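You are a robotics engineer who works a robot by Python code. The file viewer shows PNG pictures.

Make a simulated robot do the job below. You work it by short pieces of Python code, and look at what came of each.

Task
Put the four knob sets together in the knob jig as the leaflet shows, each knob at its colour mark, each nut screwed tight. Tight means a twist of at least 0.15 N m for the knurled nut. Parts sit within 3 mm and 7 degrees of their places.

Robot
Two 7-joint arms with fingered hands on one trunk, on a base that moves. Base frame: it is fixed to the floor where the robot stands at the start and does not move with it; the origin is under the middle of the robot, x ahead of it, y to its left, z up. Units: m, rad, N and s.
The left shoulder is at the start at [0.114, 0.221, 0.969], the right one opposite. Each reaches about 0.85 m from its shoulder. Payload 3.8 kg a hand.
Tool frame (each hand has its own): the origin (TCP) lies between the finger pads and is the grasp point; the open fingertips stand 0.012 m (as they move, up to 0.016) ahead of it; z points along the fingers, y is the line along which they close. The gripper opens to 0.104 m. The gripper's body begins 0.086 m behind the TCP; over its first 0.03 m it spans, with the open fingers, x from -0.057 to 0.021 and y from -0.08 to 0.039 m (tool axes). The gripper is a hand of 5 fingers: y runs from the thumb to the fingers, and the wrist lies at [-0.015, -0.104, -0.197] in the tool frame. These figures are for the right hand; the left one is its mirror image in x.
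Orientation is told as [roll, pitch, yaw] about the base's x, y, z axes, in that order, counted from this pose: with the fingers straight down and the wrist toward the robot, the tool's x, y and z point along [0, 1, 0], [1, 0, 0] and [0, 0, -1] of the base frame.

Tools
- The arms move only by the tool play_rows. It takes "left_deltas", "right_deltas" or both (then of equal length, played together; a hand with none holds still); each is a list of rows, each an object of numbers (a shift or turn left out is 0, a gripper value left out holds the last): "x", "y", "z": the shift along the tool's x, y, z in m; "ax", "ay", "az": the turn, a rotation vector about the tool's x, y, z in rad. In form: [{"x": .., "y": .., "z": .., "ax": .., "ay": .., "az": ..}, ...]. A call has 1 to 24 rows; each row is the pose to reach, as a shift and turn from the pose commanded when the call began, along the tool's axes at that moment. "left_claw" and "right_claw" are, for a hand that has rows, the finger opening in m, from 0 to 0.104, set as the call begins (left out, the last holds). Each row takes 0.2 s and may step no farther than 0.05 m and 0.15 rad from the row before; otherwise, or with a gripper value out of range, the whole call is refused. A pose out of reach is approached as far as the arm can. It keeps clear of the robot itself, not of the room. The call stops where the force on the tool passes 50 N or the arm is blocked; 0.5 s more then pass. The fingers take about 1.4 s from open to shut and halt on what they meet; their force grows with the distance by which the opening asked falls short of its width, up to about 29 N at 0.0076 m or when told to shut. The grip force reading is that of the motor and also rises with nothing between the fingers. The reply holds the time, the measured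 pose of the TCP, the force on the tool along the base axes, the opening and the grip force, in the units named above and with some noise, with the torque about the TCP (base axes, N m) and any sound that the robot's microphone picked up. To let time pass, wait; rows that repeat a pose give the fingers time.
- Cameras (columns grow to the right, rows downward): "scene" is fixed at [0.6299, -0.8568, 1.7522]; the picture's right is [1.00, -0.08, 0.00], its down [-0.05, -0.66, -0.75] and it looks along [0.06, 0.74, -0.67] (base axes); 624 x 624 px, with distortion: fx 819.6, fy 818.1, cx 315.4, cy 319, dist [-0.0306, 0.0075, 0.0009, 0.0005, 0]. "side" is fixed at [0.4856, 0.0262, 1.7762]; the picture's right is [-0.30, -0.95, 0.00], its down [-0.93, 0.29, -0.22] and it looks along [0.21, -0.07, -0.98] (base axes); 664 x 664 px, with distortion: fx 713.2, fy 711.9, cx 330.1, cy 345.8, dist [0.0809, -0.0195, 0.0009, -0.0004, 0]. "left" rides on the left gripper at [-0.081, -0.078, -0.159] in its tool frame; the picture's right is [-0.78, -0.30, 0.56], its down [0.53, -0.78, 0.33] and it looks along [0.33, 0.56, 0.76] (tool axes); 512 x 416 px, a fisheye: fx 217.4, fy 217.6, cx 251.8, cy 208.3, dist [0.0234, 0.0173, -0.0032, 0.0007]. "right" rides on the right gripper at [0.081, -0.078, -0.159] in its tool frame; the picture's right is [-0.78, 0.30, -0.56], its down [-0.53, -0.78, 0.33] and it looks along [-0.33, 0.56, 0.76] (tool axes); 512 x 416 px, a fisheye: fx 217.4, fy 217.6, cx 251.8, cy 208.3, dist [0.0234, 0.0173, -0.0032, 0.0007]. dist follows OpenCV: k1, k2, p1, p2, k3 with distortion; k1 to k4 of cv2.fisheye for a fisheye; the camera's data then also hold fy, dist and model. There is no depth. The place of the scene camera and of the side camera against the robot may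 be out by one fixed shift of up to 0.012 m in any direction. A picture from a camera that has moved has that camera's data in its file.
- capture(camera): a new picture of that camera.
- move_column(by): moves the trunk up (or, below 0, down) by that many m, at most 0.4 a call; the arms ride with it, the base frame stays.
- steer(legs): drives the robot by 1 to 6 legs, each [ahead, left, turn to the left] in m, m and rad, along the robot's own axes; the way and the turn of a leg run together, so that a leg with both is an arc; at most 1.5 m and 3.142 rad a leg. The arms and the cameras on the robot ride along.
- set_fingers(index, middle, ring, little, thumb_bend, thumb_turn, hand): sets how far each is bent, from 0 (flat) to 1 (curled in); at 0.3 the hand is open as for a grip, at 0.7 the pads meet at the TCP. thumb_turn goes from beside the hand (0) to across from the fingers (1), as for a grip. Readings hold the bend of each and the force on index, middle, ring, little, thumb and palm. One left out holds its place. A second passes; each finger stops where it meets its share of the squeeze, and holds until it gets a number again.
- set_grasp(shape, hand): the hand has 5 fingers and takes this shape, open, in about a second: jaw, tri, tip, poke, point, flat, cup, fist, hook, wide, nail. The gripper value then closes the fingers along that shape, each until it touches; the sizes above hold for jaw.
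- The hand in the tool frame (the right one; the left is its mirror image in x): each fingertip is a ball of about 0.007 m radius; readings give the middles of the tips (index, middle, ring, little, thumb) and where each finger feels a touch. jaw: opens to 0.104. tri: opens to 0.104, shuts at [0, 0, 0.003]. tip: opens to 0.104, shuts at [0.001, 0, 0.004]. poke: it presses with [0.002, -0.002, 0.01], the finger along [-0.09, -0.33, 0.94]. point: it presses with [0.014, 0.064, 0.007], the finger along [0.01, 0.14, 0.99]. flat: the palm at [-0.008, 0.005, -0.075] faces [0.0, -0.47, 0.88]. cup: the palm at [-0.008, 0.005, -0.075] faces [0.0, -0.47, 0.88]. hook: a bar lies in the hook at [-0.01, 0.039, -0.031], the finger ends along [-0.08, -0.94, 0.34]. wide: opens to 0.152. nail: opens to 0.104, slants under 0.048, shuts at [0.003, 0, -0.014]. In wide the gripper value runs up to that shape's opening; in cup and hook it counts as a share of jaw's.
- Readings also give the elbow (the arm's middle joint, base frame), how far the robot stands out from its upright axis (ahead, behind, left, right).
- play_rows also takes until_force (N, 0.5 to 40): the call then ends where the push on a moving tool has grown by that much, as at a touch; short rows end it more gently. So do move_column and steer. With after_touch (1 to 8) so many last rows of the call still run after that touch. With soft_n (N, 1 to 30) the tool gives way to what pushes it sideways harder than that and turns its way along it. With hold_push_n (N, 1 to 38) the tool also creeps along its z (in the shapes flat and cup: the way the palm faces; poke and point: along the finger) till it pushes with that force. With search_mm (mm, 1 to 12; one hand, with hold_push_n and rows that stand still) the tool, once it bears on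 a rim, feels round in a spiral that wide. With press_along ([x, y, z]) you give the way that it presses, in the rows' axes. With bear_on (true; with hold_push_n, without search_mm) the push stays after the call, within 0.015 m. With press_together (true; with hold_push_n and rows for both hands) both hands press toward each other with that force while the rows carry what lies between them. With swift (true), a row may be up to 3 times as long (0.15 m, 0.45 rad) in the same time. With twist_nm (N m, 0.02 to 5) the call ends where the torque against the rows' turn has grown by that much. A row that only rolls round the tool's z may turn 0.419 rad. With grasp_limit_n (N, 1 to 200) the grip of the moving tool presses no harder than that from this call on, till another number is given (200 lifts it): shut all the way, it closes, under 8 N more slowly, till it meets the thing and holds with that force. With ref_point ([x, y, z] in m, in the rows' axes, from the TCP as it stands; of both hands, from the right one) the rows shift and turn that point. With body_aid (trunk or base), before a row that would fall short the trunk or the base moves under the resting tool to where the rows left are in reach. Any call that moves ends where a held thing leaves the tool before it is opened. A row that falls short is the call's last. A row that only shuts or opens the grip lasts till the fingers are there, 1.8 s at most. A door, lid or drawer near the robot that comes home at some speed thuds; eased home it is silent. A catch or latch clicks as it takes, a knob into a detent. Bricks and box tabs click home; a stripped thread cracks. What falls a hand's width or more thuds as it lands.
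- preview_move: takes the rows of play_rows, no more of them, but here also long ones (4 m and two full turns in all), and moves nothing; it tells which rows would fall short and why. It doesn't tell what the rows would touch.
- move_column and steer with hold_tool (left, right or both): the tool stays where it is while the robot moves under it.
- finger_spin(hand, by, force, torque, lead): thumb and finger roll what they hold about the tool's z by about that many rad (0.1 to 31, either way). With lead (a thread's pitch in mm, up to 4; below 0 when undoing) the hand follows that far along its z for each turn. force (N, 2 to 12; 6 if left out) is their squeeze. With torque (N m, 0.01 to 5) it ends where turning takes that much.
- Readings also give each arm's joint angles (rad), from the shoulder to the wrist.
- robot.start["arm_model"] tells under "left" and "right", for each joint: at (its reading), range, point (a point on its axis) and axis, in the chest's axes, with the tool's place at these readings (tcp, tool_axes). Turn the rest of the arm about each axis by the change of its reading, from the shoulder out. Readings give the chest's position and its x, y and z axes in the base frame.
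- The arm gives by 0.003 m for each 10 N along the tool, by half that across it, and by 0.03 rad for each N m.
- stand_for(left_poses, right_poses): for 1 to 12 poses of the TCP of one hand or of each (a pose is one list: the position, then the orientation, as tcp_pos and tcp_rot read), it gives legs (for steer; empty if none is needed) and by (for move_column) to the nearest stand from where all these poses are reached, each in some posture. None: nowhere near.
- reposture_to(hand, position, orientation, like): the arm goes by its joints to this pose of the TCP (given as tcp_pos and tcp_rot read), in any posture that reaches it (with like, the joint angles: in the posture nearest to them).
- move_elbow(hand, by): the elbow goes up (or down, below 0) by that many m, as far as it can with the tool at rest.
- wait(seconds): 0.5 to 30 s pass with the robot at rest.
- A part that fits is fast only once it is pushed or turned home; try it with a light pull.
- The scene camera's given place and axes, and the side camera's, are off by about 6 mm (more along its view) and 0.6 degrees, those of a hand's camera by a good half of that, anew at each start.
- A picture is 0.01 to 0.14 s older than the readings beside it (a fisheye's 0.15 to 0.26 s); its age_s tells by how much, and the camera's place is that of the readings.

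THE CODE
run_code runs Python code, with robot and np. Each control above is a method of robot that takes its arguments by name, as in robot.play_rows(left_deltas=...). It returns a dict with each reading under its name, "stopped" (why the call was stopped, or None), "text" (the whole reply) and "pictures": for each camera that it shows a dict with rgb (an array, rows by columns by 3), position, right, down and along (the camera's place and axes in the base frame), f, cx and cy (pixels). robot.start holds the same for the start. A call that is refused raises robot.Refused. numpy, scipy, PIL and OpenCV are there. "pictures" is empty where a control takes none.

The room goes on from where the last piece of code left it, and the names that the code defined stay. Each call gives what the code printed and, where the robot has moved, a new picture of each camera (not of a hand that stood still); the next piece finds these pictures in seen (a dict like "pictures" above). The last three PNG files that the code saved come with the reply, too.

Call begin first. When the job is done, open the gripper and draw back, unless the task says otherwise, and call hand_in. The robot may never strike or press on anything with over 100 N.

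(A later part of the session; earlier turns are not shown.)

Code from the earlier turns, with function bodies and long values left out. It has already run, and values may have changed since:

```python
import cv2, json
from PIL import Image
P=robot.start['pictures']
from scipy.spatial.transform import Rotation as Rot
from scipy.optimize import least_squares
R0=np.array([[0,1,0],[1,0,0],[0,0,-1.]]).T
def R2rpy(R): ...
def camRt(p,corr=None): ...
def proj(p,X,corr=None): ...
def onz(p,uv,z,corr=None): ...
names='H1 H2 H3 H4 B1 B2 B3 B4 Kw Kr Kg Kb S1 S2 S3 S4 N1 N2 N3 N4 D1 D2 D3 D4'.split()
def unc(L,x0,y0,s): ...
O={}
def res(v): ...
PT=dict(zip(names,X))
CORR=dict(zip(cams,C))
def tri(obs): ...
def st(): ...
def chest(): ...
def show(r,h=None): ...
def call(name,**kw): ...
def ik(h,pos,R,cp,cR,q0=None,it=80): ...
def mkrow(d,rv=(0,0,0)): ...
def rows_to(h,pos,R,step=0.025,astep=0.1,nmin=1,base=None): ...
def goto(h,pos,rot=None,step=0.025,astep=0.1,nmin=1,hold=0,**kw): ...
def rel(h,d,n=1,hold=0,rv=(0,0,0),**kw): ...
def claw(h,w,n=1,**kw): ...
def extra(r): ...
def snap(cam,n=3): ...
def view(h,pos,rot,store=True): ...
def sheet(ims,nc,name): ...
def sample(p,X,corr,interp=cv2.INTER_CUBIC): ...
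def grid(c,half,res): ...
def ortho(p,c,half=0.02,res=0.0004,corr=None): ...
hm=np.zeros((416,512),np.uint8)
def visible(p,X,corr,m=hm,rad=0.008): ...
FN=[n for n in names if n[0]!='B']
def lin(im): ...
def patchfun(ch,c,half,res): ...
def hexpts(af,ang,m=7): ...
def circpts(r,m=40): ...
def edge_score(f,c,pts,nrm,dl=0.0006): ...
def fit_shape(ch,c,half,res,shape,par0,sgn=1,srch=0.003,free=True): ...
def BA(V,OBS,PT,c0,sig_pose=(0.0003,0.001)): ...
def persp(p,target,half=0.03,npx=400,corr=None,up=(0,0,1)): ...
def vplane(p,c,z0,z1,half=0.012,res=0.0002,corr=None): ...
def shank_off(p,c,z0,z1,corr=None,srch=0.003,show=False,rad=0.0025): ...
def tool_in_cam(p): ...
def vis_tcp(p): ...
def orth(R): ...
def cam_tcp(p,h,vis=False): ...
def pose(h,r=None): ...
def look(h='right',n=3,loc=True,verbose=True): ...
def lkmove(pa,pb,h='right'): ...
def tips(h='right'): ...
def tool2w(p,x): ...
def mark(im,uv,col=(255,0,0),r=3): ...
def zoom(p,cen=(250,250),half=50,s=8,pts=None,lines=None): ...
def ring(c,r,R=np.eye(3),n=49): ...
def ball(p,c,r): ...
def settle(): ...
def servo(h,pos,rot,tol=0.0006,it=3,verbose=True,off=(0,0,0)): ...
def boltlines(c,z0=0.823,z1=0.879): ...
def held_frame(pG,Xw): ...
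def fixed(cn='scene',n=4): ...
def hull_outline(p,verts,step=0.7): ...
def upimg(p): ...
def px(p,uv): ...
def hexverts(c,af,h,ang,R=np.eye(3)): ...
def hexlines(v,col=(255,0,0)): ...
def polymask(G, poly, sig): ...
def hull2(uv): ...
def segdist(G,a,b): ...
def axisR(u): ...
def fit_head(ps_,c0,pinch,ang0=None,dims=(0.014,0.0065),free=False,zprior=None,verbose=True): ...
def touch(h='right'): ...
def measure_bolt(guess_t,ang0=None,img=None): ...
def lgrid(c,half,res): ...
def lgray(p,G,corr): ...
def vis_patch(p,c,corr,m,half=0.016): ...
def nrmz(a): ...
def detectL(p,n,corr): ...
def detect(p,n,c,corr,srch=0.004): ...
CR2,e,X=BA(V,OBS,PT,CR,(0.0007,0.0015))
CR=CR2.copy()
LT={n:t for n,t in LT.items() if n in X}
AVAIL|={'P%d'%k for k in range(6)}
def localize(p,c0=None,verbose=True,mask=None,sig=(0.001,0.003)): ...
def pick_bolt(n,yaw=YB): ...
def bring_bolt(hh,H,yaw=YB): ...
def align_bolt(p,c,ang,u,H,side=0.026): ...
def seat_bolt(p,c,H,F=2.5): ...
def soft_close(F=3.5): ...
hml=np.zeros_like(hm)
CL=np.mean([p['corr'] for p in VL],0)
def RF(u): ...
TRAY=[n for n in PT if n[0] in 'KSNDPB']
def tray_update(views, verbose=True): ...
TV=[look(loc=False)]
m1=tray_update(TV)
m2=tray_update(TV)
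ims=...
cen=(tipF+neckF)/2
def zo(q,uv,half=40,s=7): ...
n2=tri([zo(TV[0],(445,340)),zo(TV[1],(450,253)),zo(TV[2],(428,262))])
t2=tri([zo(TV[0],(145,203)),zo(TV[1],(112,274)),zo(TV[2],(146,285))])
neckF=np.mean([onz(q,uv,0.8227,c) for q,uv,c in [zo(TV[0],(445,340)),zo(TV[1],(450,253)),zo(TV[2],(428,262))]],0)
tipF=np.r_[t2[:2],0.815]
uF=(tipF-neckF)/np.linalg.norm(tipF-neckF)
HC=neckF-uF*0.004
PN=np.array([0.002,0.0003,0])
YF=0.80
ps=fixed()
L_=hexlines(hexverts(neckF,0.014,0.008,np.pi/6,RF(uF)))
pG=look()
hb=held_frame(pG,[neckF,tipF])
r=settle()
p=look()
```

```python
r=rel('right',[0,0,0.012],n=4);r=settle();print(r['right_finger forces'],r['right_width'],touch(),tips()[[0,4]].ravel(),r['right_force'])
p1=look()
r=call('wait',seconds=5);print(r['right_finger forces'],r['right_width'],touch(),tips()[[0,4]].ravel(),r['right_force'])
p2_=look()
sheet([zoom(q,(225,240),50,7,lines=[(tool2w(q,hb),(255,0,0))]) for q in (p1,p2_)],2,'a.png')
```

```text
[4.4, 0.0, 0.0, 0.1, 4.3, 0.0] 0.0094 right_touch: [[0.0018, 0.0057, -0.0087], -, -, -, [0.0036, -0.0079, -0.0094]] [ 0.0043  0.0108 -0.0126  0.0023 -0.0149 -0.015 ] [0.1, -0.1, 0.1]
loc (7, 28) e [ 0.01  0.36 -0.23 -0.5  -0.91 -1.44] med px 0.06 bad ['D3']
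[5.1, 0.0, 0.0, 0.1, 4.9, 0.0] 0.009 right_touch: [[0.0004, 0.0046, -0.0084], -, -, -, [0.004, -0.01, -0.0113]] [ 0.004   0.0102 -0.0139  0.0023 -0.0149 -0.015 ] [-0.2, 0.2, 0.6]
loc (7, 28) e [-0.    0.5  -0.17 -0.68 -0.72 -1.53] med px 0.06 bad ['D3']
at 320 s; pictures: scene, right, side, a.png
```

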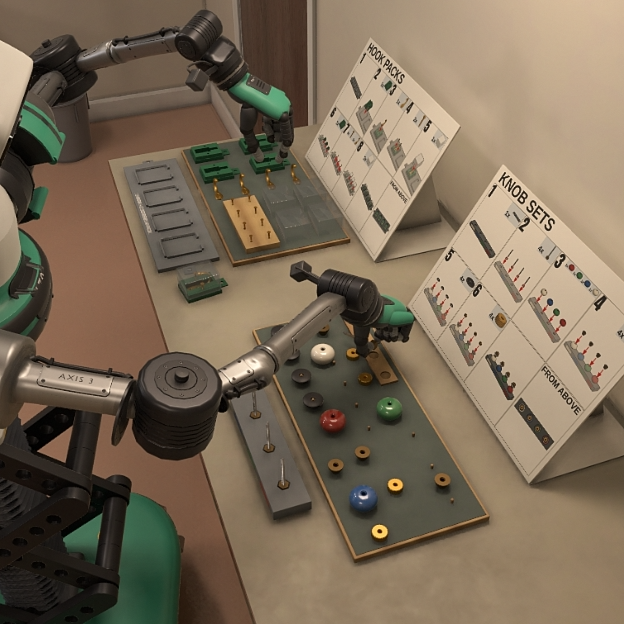

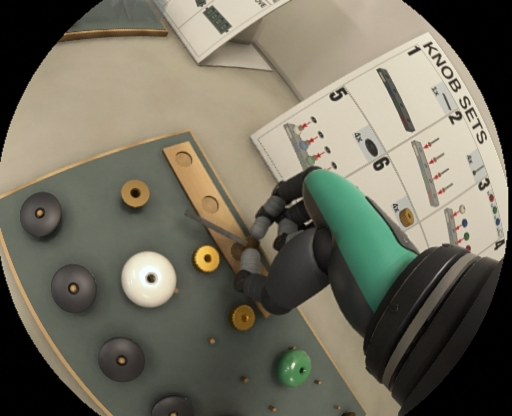

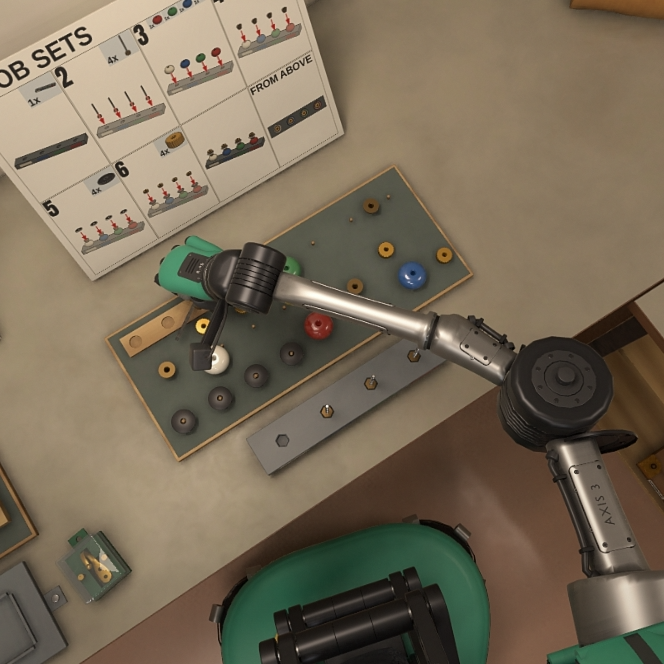

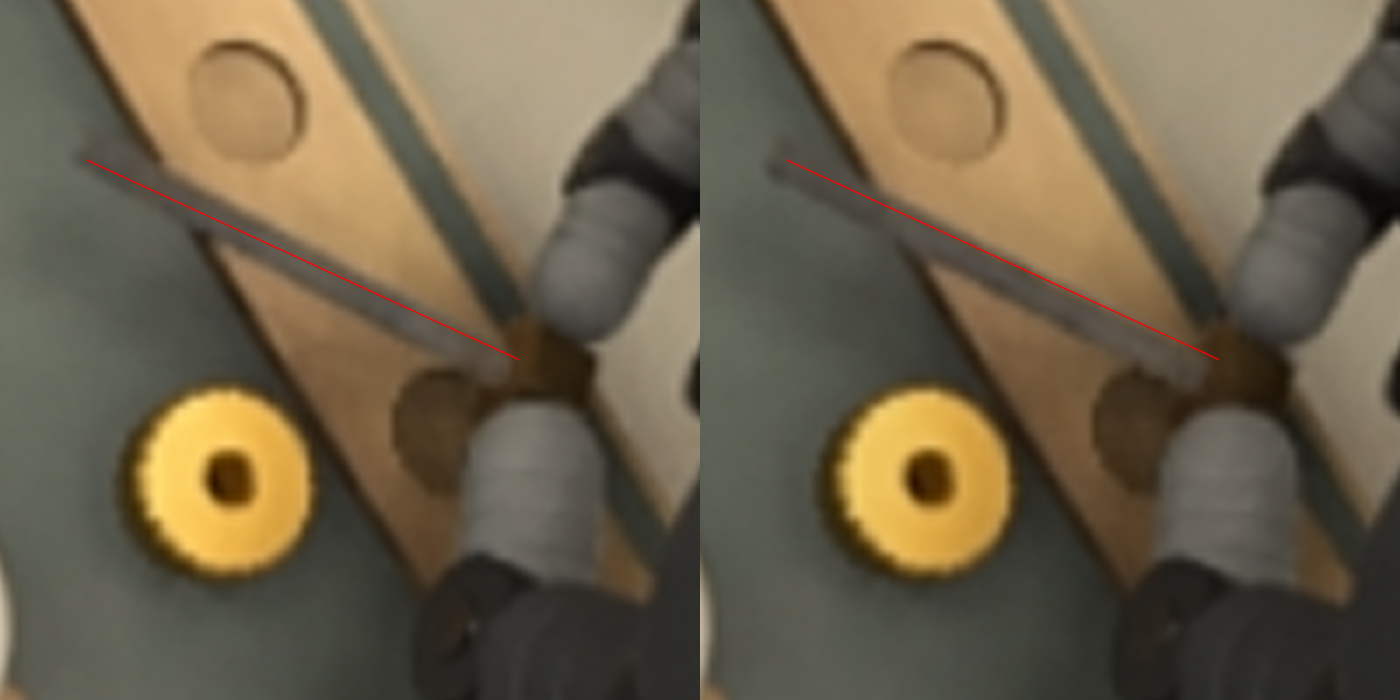

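```python
RH=Rot.from_euler('z',0.3).as_matrix()@Rot.from_euler('x',0.87).as_matrix()@R0;pH=np.array([0.71,0.15,0.875])
nb=np.array([0.0062,-0.0015,-0.012]);ub=np.array([0.995,-0.03,0.09]);ub/=np.linalg.norm(ub)
def leftpose(neck,u,back=0.0,yawL=-0.7):
    z=-u;y0=RH[:,1]-z*(z@RH[:,1]);y0/=np.linalg.norm(y0);R=np.c_[np.cross(y0,z),y0,z]
    R=Rot.from_rotvec(u*yawL).as_matrix()@R
    return neck+u*(0.039+back),R
cp,cR=chest()
pl,Rl=leftpose(pH+RH@nb,RH@ub,0.055);print(pl,R2rpy(Rl))
for h,a,b in (('right',pH,RH),('left',pl,Rl),('left',)+leftpose(pH+RH@nb,RH@ub)):
    q,e,m,j,el=ik(h,a,b,cp,cR);print(h,np.round(q,2),e,m,j,el)
d,rv,n=rows_to('left',pl,Rl);print(robot.preview_move(left_deltas=[mkrow(d,rv)])['text'])
d,rv,n=rows_to('right',pH,RH);print(robot.preview_move(right_deltas=[mkrow(d,rv)])['text'])
goto('left',pl+[-0.02,0.08,0.03],Rl,step=0.04,astep=0.14);r=settle()
print(r['time_s'],r['right_finger forces'],r['right_width'],touch(),tips()[[0,4]].ravel());show(r,'left')
p3=look()
sheet([zoom(q,(225,240),50,7,lines=[(tool2w(q,hb),(255,0,0))]) for q in (p2_,p3)],2,'a.png')
```

```text
[0.6877 0.2076 0.9535] [-0.6464 -0.4941 -0.2189]
right [ 1.33  0.57 -1.48  1.63 -1.87  0.44 -2.1 ] 2.631358510132746e-16 0.8785163470361259 3 [ 0.4767 -0.3057  1.0345]
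left [ 0.82  1.43 -0.93  2.14  1.72 -0.13  0.18] 4.004701993557395e-11 0.37649226471976194 3 [0.2907 0.5544 1.0937]
left [ 0.82  1.26 -1.    2.07  1.01 -0.14  0.78] 8.386139511155424e-14 0.4405495919739666 3 [0.3195 0.5387 1.0544]
every row is in reach
left fingertips at the last pose, as now bent (base frame): [[0.702, 0.202, 0.959], [0.677, 0.246, 0.981], [0.679, 0.264, 0.976], [0.682, 0.277, 0.975], [0.673, 0.209, 0.944]]
every row is in reach
right fingertips at the last pose, as now bent (base frame): [[0.723, 0.146, 0.888], [0.723, 0.103, 0.906], [0.726, 0.087, 0.898], [0.728, 0.076, 0.893], [0.701, 0.137, 0.888]]
322.3 [5.0, 0.0, 0.0, 0.0, 4.9, 0.0] 0.009 right_touch: [[0.0015, 0.0049, -0.0093], -, -, -, [0.004, -0.0084, -0.0108]] [ 0.004   0.0102 -0.0139  0.0023 -0.0149 -0.015 ]
t=322.3 stopped=None
 left pos [0.6668 0.2881 0.9823] rot [-0.648 -0.495 -0.213] F [0.3, 0.6, -0.6] M [0.01, -0.01, 0.0] w 0.0189 gf 0.0 ff [0.0, 0.0, 0.0, 0.1, 0.0, 0.1] q [ 1.34  1.68 -1.42  2.11  2.83 -0.29 -0.83]
loc (7, 28) e [-0.01  0.43 -0.11 -0.76 -0.78 -1.46] med px 0.06 bad []
at 322 s; pictures: scene, left, side, a.png
```

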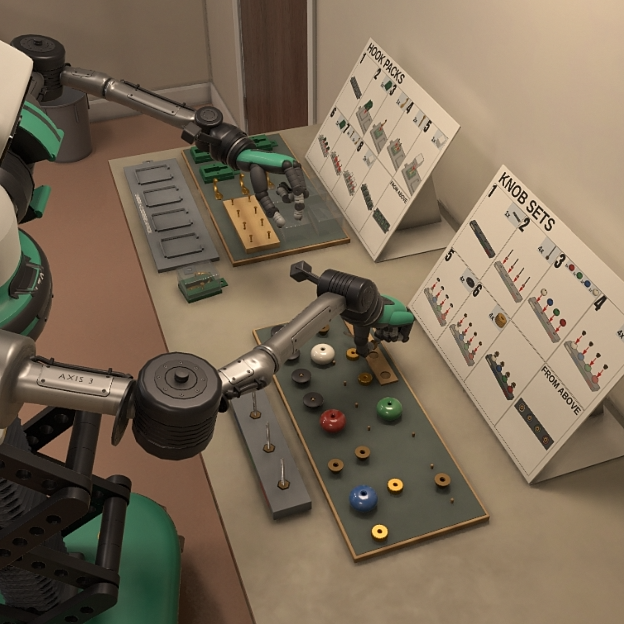

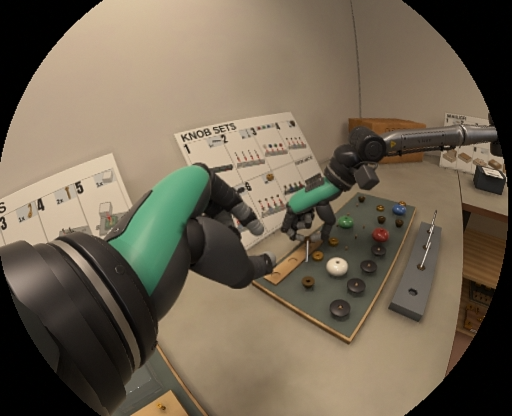

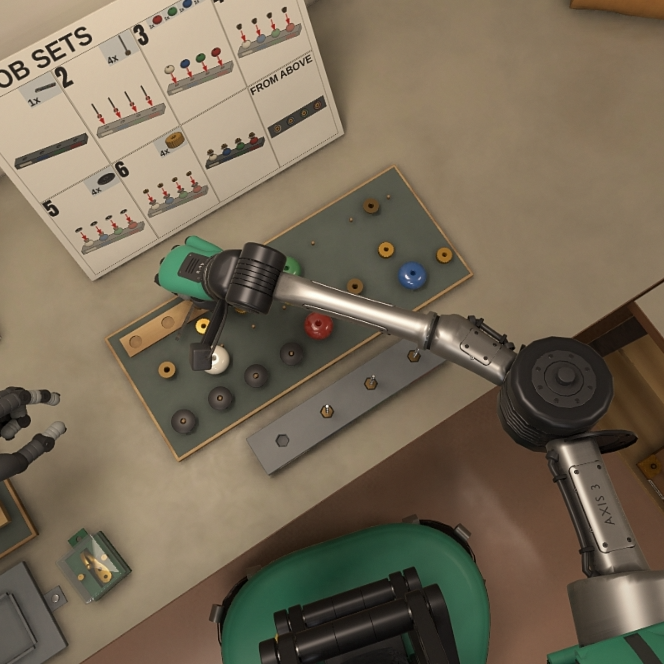

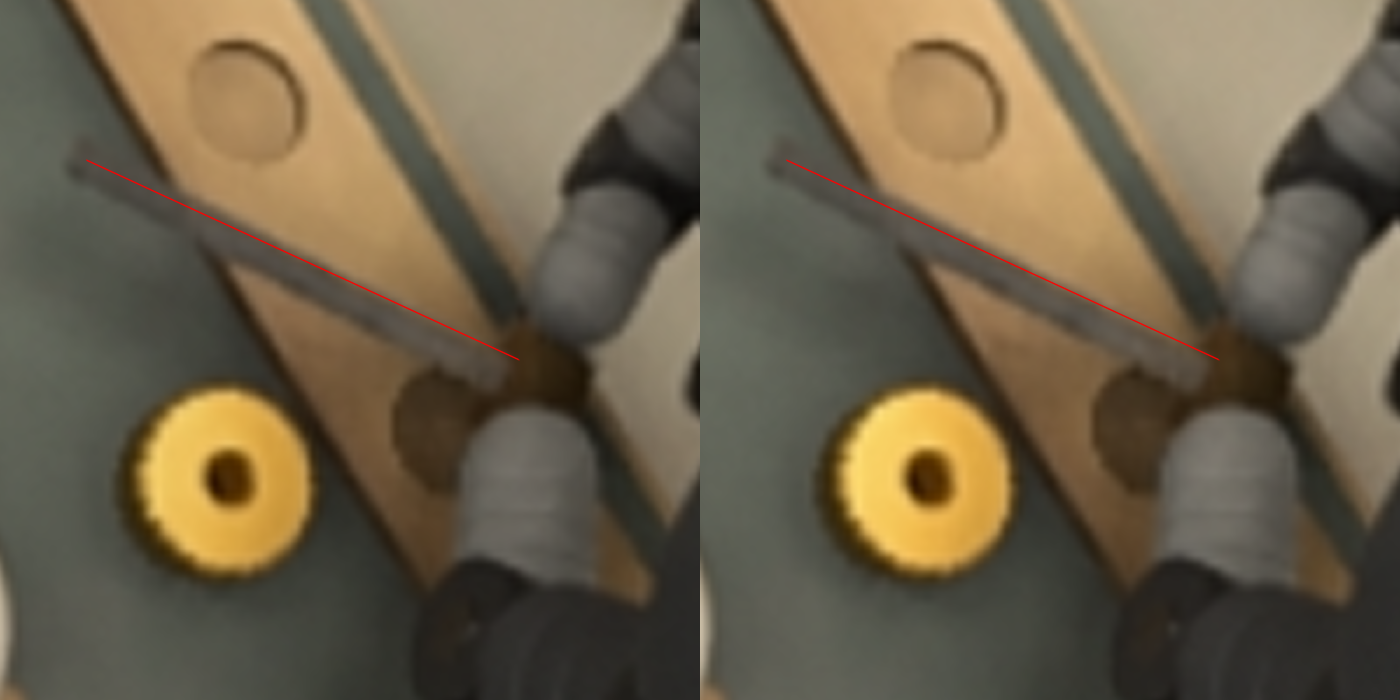

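```python
RH=Rot.from_euler('z',0.3).as_matrix()@Rot.from_euler('x',1.05).as_matrix()@R0;pH=np.array([0.72,0.14,0.885])
YL=-0.55
pl,Rl=leftpose(pH+RH@nb,RH@ub,0.055,YL)
for h,a,b in (('right',pH,RH),('left',pl,Rl),('left',)+leftpose(pH+RH@nb,RH@ub,0,YL)):
    q,e,m,j,el=ik(h,a,b,cp,cR);print(h,np.round(q,2),e,m,j,el)
r=call('move_elbow',hand='left',by=-0.12);print(r['left_joint angles'],r['left_elbow'],extra(r))
r=goto('left',pl+[-0.01,0.03,0.03],Rl,step=0.03,astep=0.1);print(r['left_joint angles'],r['left_elbow'])
r=rel('right',[0,0,0.04],n=3)
r=goto('right',pH,RH,step=0.015,astep=0.09);r=settle();show(r);print(r['right_elbow'],touch())
```

```text
right [ 1.13  0.57 -1.26  1.57 -1.55  0.43 -2.47] 3.2793657578200446e-16 0.5301064990959556 6 [ 0.4556 -0.3074  0.9955]
left [ 1.13  1.3  -1.06  2.18  1.02 -0.56  1.  ] 4.66986140856833e-16 0.32882967460751367 3 [0.3301 0.543  1.0881]
left [ 1.12  1.18 -1.17  2.12  0.78 -0.53  1.15] 1.7060916172828376e-16 0.3907132168156431 3 [0.3558 0.5277 1.065 ]
[2.457, 1.752, -2.456, 2.112, 2.349, -0.372, -0.436] [0.2284, 0.5607, 1.0927] ['left hand out of reach, approached as far as the arm can: row 1']
[2.276, 1.408, -2.175, 2.206, 1.262, -0.407, 0.946] [0.3071, 0.5493, 1.1565]
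t=330.3 stopped=None
 left pos [0.6926 0.212  1.0037] rot [-0.524 -0.329 -0.158] F [-0.1, -0.2, 0.3] M [0.01, 0.0, -0.02] w 0.0189 gf 0.1 ff [0.1, 0.0, 0.0, 0.0, 0.0, 0.0] q [ 2.28  1.41 -2.17  2.21  1.26 -0.4   0.94]
 right pos [0.7194 0.1402 0.8848] rot [ 1.051 -0.001  0.299] F [0.6, -0.2, -1.1] M [0.02, -0.01, 0.03] w 0.0094 gf 5.0 ff [4.3, 0.0, 0.0, 0.0, 4.2, 0.0] q [ 1.13  0.57 -1.26  1.58 -1.56  0.44 -2.46]
[0.4552, -0.3085, 0.9938] right_touch: [[0.0008, 0.0053, -0.0088], -, -, -, [0.0032, -0.0085, -0.0105]]
at 330 s; pictures: scene, right, left, side
```

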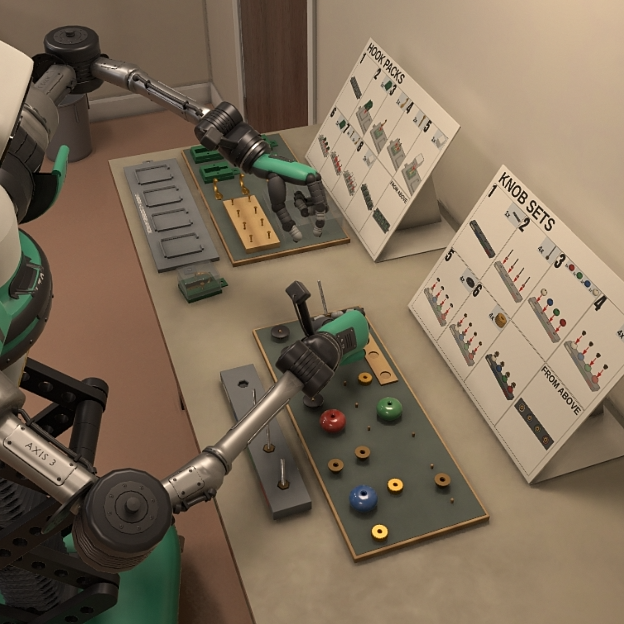

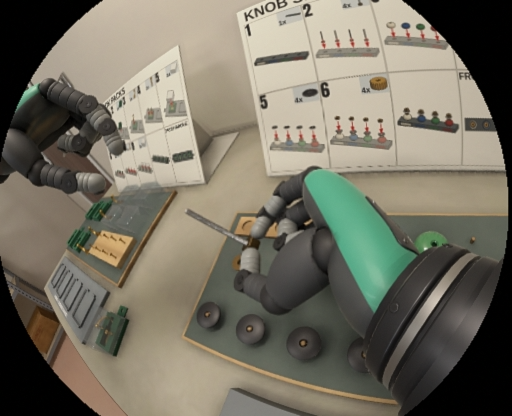

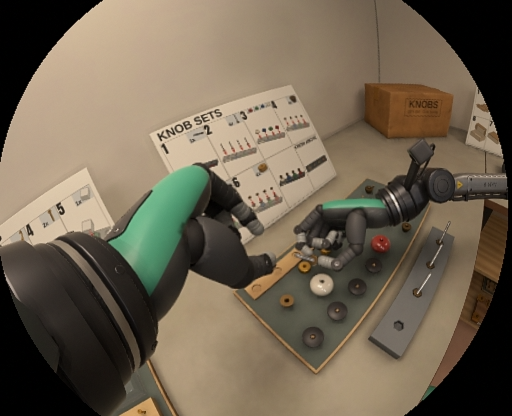

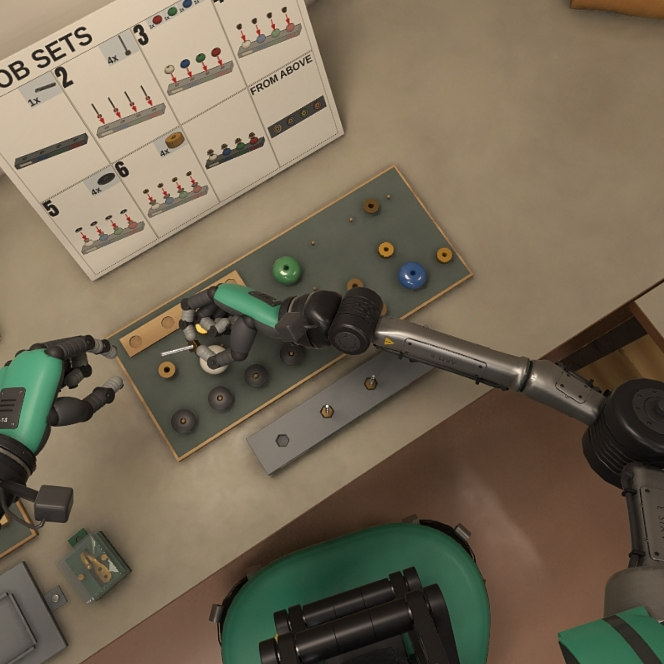

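```python
# refit the side camera on the jig and leaflet-independent parts of the first picture
Xs0=np.array([X[n] for n in FN]);idx=[names.index(n) for n in FN];k=np.array([n[0] in 'HKN' for n in FN])
s=least_squares(lambda c:np.r_[((proj(P['side'],Xs0[k],c)-O['side'][idx][k])/0.25).ravel(),c/([.009]*3+[.008]*3)],CORR['side'],loss='soft_l1');CORR['side']=s.x
pR=look('right');pL=look('left');ps=fixed();pd=fixed('side')
Wb=tool2w(pR,[nb,nb+0.055*ub]);mid=Wb.mean(0)
HS=dict(right=(45,7),left=(21,15),scene=(21,15),side=(21,15))
def zz(q,c,**kw): return zoom(q,proj(q,c,q['corr']),*HS[q['cam']],**kw)
def zu(q,c,uv): h,s=HS[q['cam']];return (q,unc(uv,*[int(a-h) for a in proj(q,c,q['corr'])],s),q['corr'])
sheet([zz(q,mid,pts=Wb) for q in (pR,pL,ps,pd)],2,'a.png')
TL=tool2w(pL,tips('left')[[0,4]]);print(tips('left')[[0,4]]);midL=TL.mean(0)
sheet([zz(q,midL,lines=[(ball(q,t,0.007),(0,255,0)) for t in TL]) for q in (pR,pL,ps,pd)],2,'b.png')
```

```text
loc (4, 40) e [-1.02 -0.33 -1.12  0.48 -1.04  0.74] med px 0.12 bad []
loc (9, 57) e [ 0.35  0.31  0.19 -1.12  0.33  1.53] med px 0.10 bad ['N2', 'P2']
[[ 0.0002  0.0157  0.0038]
 [-0.0005 -0.0162  0.0031]]
at 330 s; pictures: a.png, b.png
```

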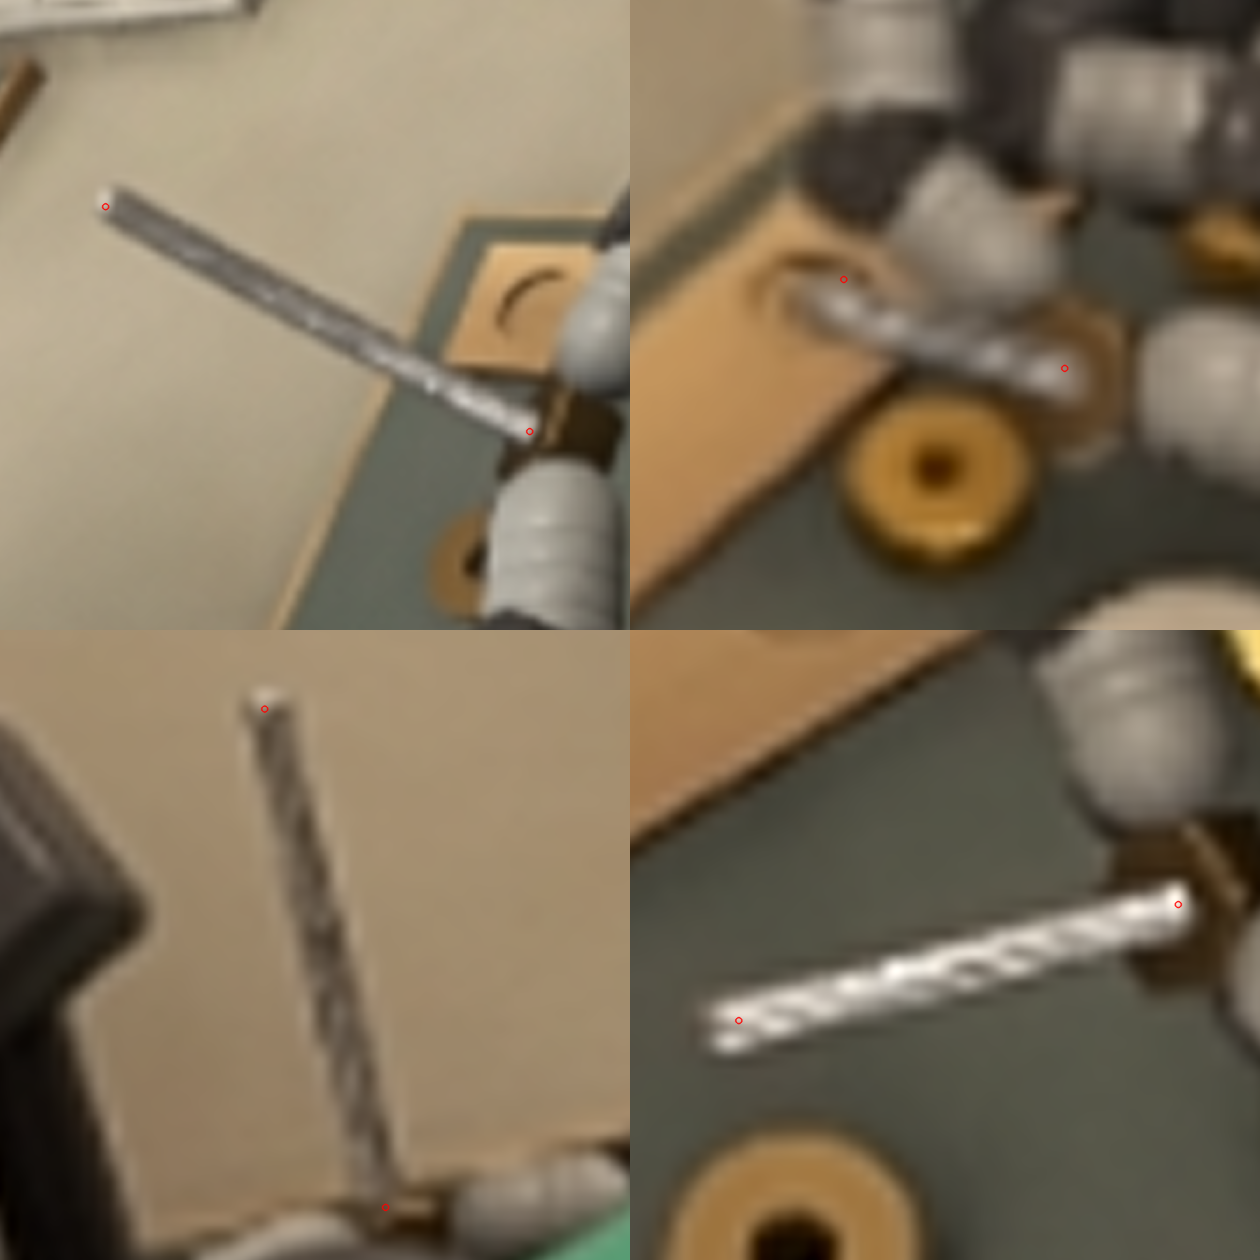

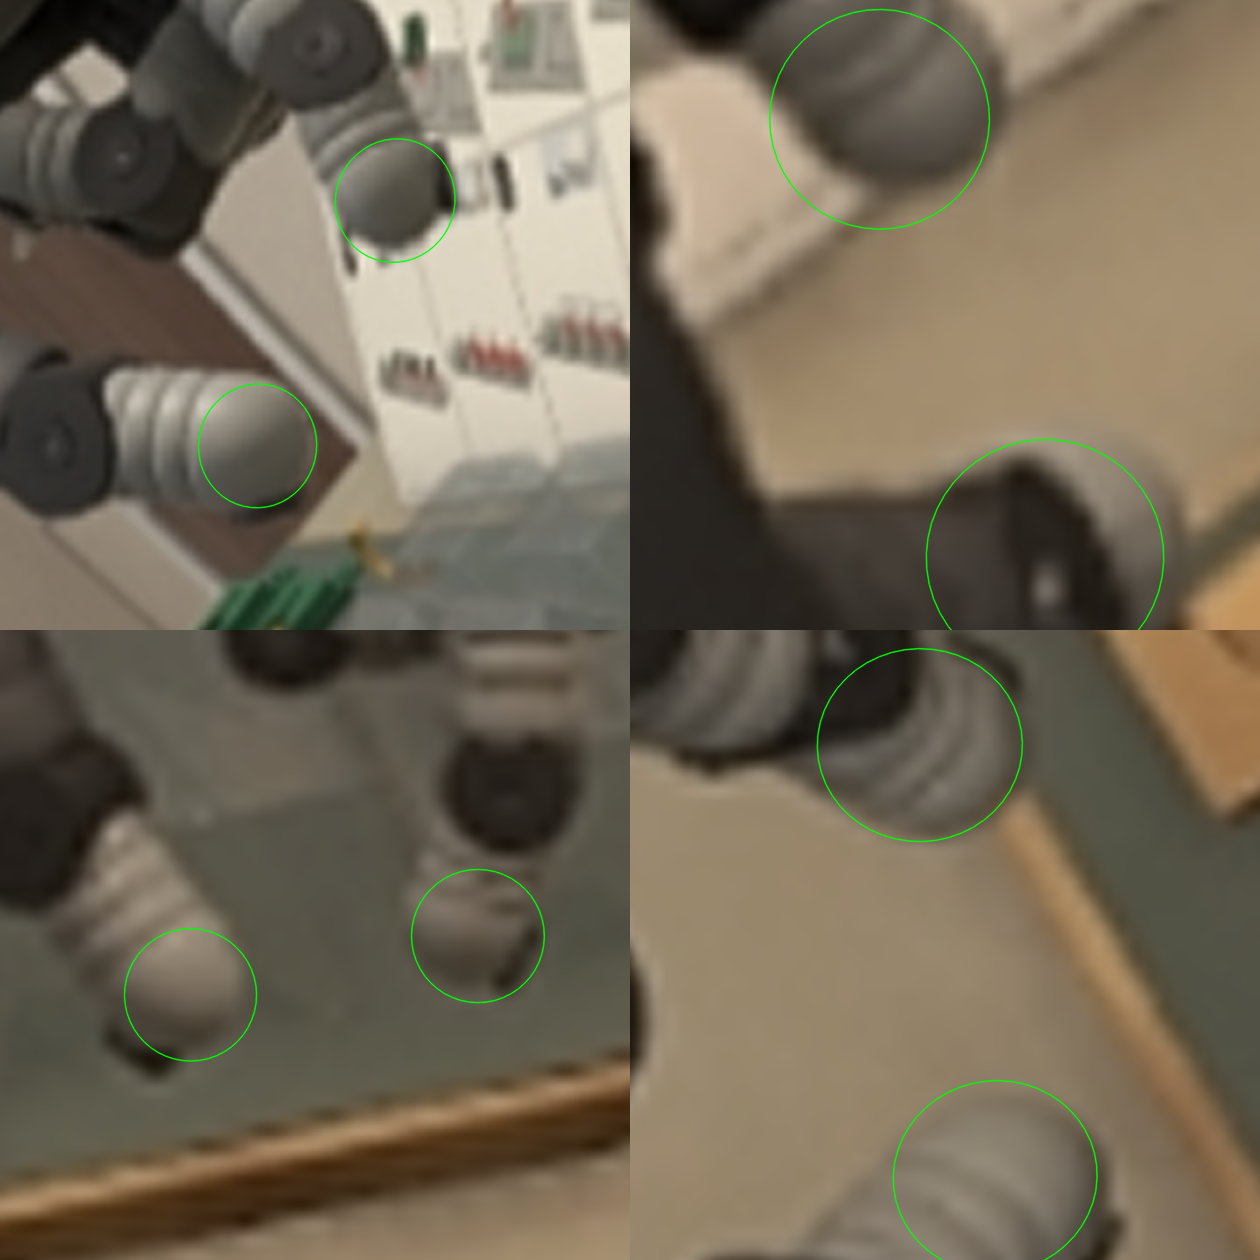

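```python
def tri4(c,uvs,w=(1,1,1,1),qs=None):
    ob=[zu(q,c,uv) for q,uv in zip(qs or (pR,pL,ps,pd),uvs)];Xt=tri(ob);print('  res px',[np.round(np.linalg.norm(proj(q,Xt,cr)-uv),2) for q,uv,cr in ob]);return Xt
for nm,uvs in (('index',[(390,197),(275,90),(475,305),(295,115)]),('thumb',[(255,440),(430,555),(188,365),(365,555)])):
    print(nm,held_frame(pL,tri4(midL,uvs))*1e3)
tipH=tri4(mid,[(107,199),(185,300),(266,73),(92,400)]);neckH=tri4(mid,[(530,428),(425,378),(382,575),(548,273)])
uH=(tipH-neckH)/np.linalg.norm(tipH-neckH);print(tipH,neckH,np.linalg.norm(tipH-neckH),held_frame(pR,[neckH,tipH]))
pl,Rl=leftpose(neckH,uH,0.04,YL);goto('left',pl,Rl,step=0.015,astep=0.06)
pL=servo('left',pl,Rl,tol=0.001,it=1);show(st(),'left')
```

```text
res px [np.float64(0.48), np.float64(0.77), np.float64(0.09), np.float64(0.75)]
index [-1.6964 15.9345  3.4527]
  res px [np.float64(0.81), np.float64(0.54), np.float64(0.13), np.float64(0.56)]
thumb [ -1.1406 -16.3114   2.887 ]
  res px [np.float64(0.99), np.float64(0.34), np.float64(0.15), np.float64(0.63)]
  res px [np.float64(0.5), np.float64(0.35), np.float64(0.31), np.float64(0.48)]
[0.7082 0.1652 0.9414] [0.7189 0.134  0.897 ] 0.055279241065031105 [[ 0.006  -0.0012 -0.0112]
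 [ 0.0609 -0.0021 -0.0048]]
 servo err [ 0.99 -0.69  0.85] [-0.3 -1.5  1.7]
 servo err [ 0.06  0.41 -0.5 ] [-0.3 -0.8  1.2]
t=333.0 stopped=None
 left pos [0.7034 0.1773 0.9612] rot [-0.556 -0.328 -0.15 ] F [0.5, 1.0, 0.0] M [0.0, -0.02, 0.01] w 0.0189 gf 0.0 ff [0.1, 0.1, 0.0, 0.0, 0.0, 0.0] q [ 2.06  1.29 -2.1   2.17  0.83 -0.32  1.36]
at 333 s; pictures: scene, left, side
```

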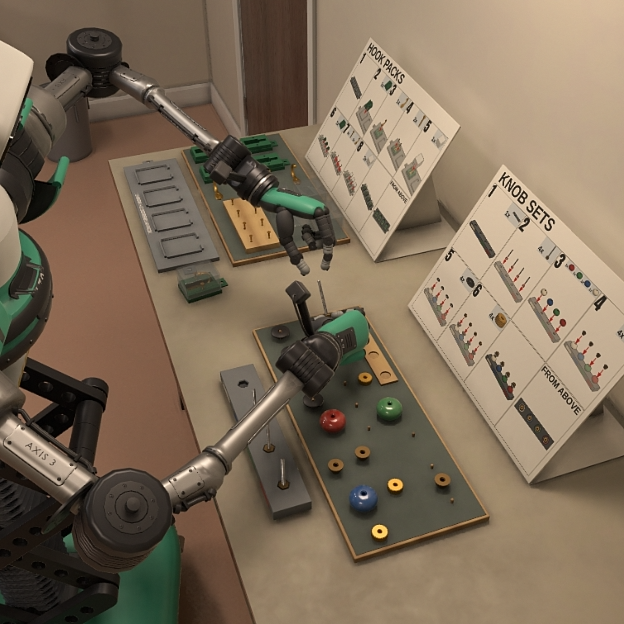

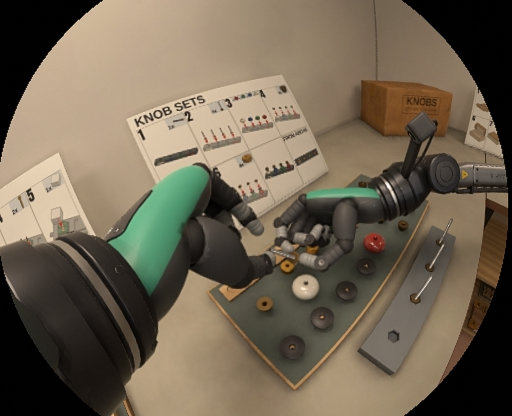

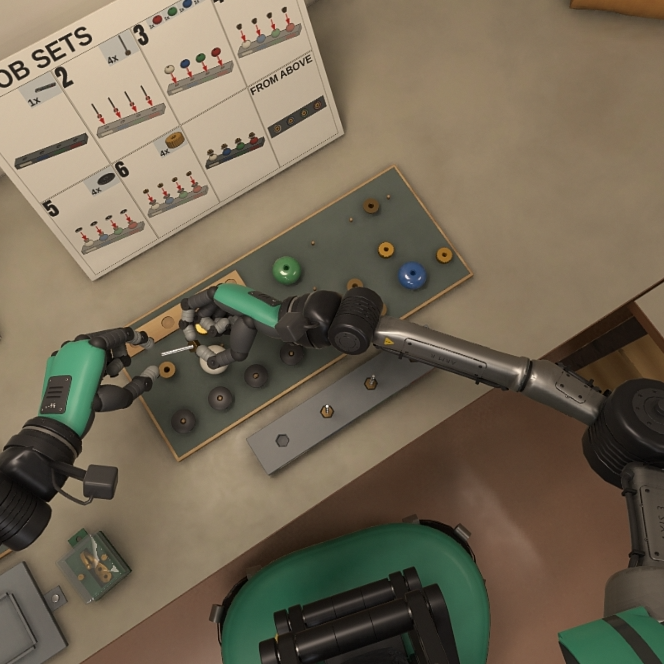

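```python
PCL=np.array([-0.0014,-0.0002,0])
pl,Rl=leftpose(neckH,uH,0.0,YL)
pL=servo('left',pl,Rl,tol=0.0005,it=3,off=PCL);show(st())
pR=look('right');ps=fixed();pd=fixed('side')
cL=neckH+uH*0.037;TL=tool2w(pL,tips('left')[[0,4]]+[-0.0012,0,0])
HS=dict(right=(35,9),left=(31,10),scene=(21,15),side=(21,15));HS['left']=(35,9)
sheet([zz(q,cL,lines=[(ball(q,t,0.007),(0,255,0)) for t in TL]+[(np.array([neckH,tipH]),(255,0,0))]) for q in (pR,pL,ps,pd)],2,'a.png')
```

```text
servo err [  8.37 -20.9  -33.25] [-0.4 -0.5  0.9]
 servo err [ 0.29 -0.   -1.55] [-0.3 -1.4  1.1]
 servo err [ 0.07 -0.05 -0.18] [-0.6 -1.1  0.7]
t=336.6 stopped=None
 left pos [0.7111 0.1583 0.9289] rot [-0.556 -0.328 -0.15 ] F [-0.2, 0.1, -0.5] M [-0.04, -0.01, 0.01] w 0.0189 gf 0.0 ff [0.0, 0.0, 0.1, 0.0, 0.0, 0.0] q [ 1.84  1.2  -1.97  2.12  0.56 -0.33  1.59]
 right pos [0.7194 0.1403 0.8848] rot [ 1.051 -0.001  0.299] F [0.5, -0.7, 0.0] M [-0.03, 0.0, 0.03] w 0.0094 gf 4.4 ff [5.2, 0.1, 0.1, 0.0, 5.2, 0.0] q [ 1.13  0.57 -1.26  1.58 -1.56  0.44 -2.46]
loc (4, 40) e [-1.1  -0.29 -1.05  0.4  -0.87  0.54] med px 0.12 bad []
at 337 s; pictures: scene, left, side, a.png
```

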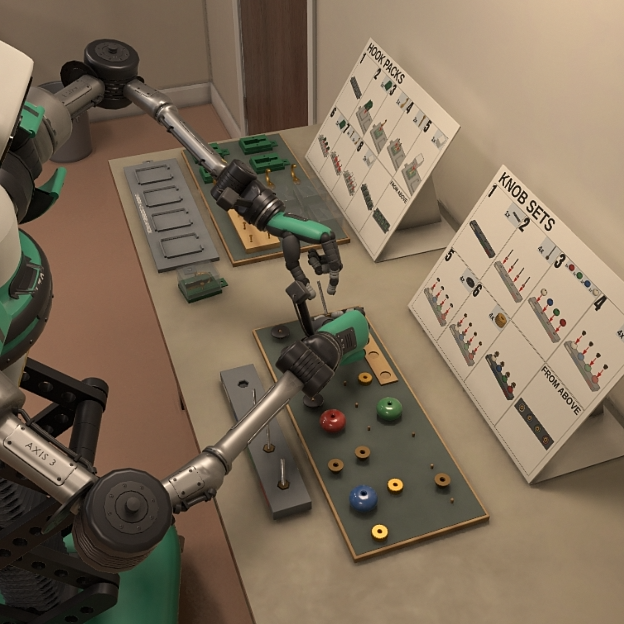

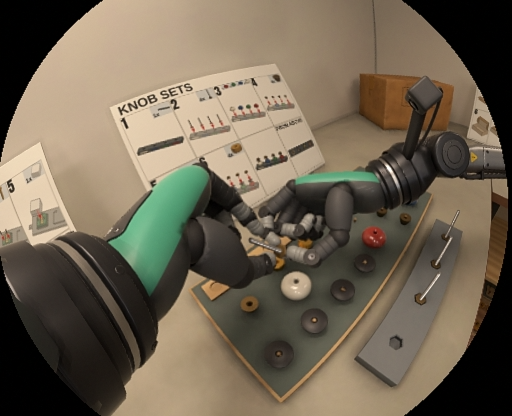

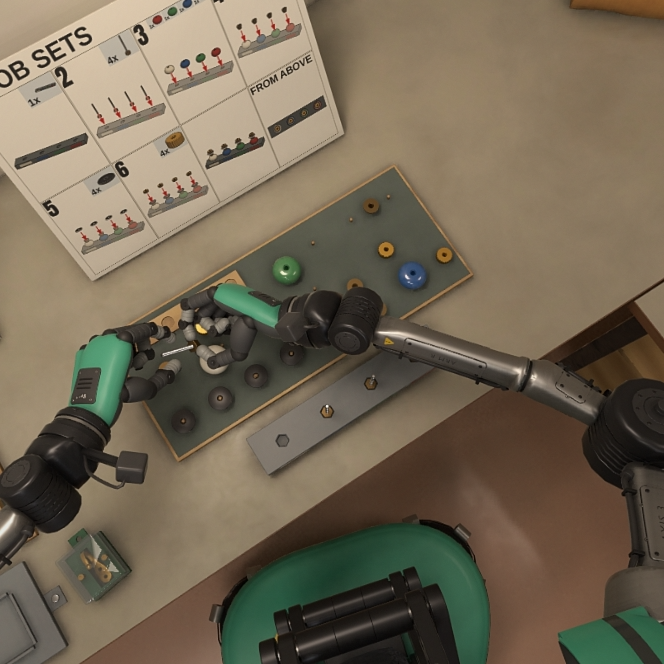

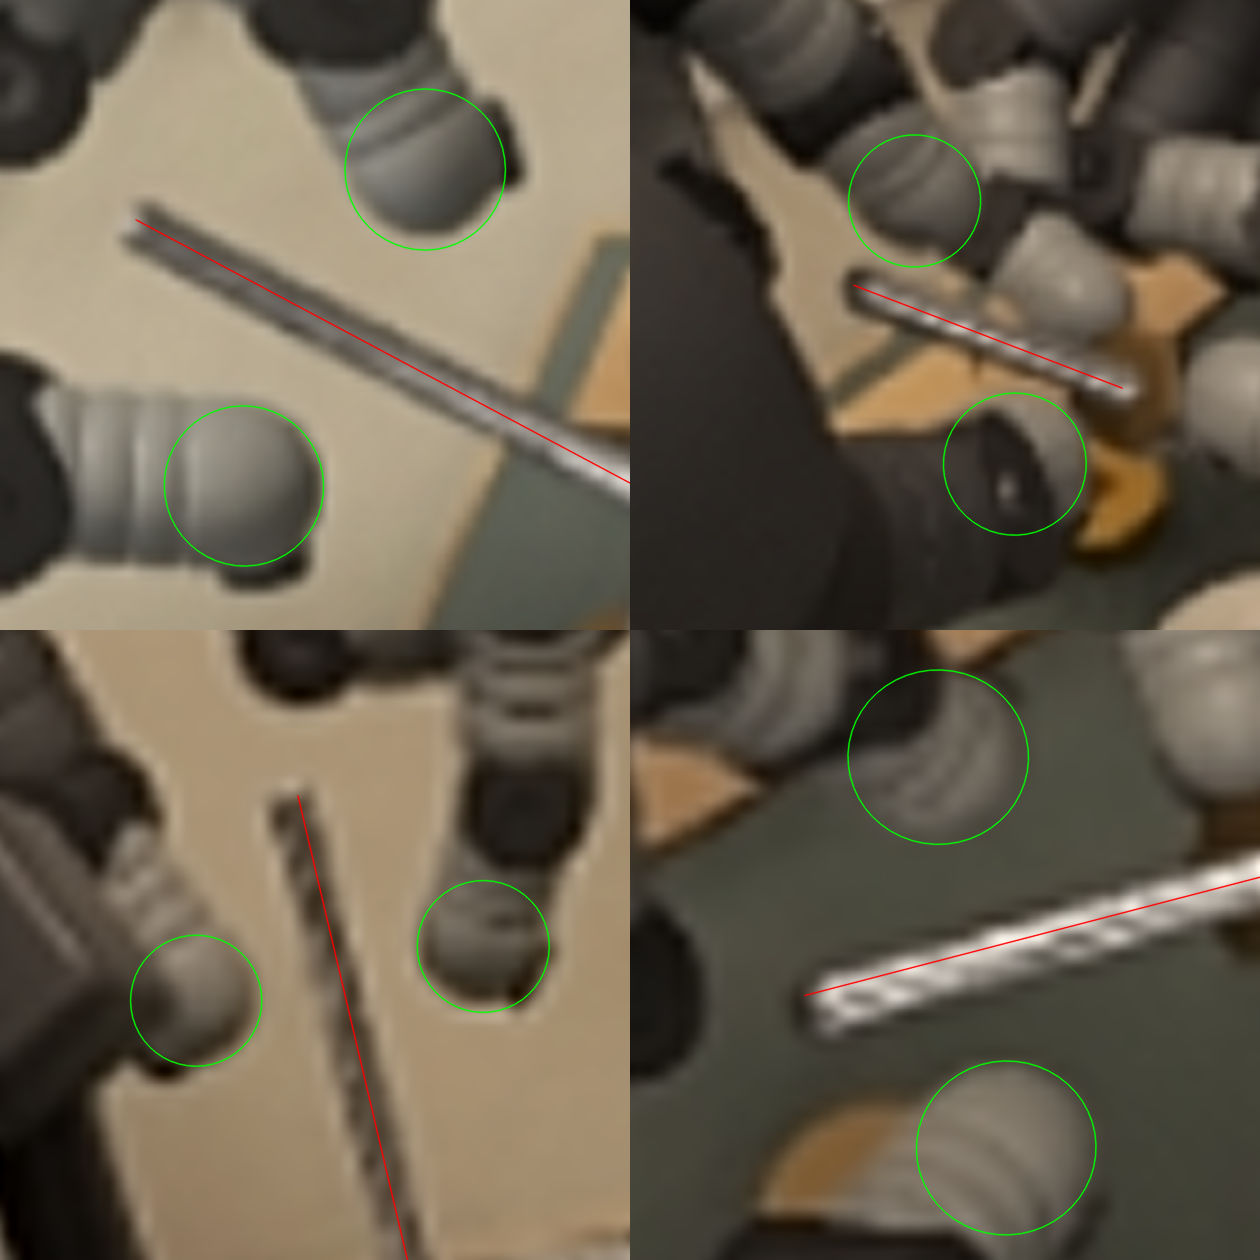

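```python
r=claw('left',0.003,n=3,grasp_limit_n=3.5);r=settle();print(r['left_finger forces'],touch('left'),tips('left')[[0,4]].ravel())
r=claw('left',0.0,n=2,grasp_limit_n=3.5);r=settle();print(r['left_finger forces'],touch('left'),tips('left')[[0,4]].ravel())
for i in range(3): r=settle();print(r['left_finger forces'],touch('left'),r['right_finger forces'])
pL=look('left');pR=look('right');ps=fixed();pd=fixed('side')
sheet([zz(q,cL,lines=[(np.array([neckH,tipH]),(255,0,0))]) for q in (pR,pL,ps,pd)],2,'a.png')
hbL=held_frame(pL,[neckH,tipH]);print(hbL)
```

```text
[1.5, 0.0, 0.0, 0.0, 1.7, 0.0] left_touch: [[-0.0004, 0.0018, 0.0033], -, -, -, [0.0001, -0.003, 0.003]] [-0.0008  0.0071  0.0042  0.0003 -0.0089  0.0033]
[2.7, 0.0, 0.0, 0.0, 3.1, 0.0] left_touch: [[-0.0008, 0.0016, 0.0046], -, -, -, [-0.0007, -0.0019, 0.0023]] [-0.0026  0.007   0.0044  0.0004 -0.0089  0.003 ]
[2.8, 0.0, 0.0, 0.0, 3.1, 0.0] left_touch: [[0.0001, 0.0019, 0.0043], -, -, -, [0.0001, -0.0022, 0.0028]] [5.0, 0.1, 0.0, 0.0, 5.2, 0.0]
[2.8, 0.0, 0.0, 0.0, 2.9, 0.0] left_touch: [[-0.0004, 0.0012, 0.0035], -, -, -, [-0.0002, -0.0012, 0.0032]] [5.1, 0.0, 0.0, 0.0, 5.0, 0.0]
[2.8, 0.0, 0.0, 0.0, 2.9, 0.1] left_touch: [[-0.0007, 0.0019, 0.0046], -, -, -, [0.0005, -0.002, 0.0028]] [5.0, 0.0, 0.0, 0.0, 4.9, 0.1]
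loc (9, 56) e [-0.58  1.14  0.83  0.2   0.25  0.73] med px 0.09 bad ['N2', 'P0']
loc (4, 40) e [-1.13 -0.31 -1.03  0.15 -0.9   0.61] med px 0.12 bad []
[[-0.0013 -0.0001  0.0391]
 [-0.0013 -0.0002 -0.0162]]
at 342 s; pictures: scene, left, side, a.png
```

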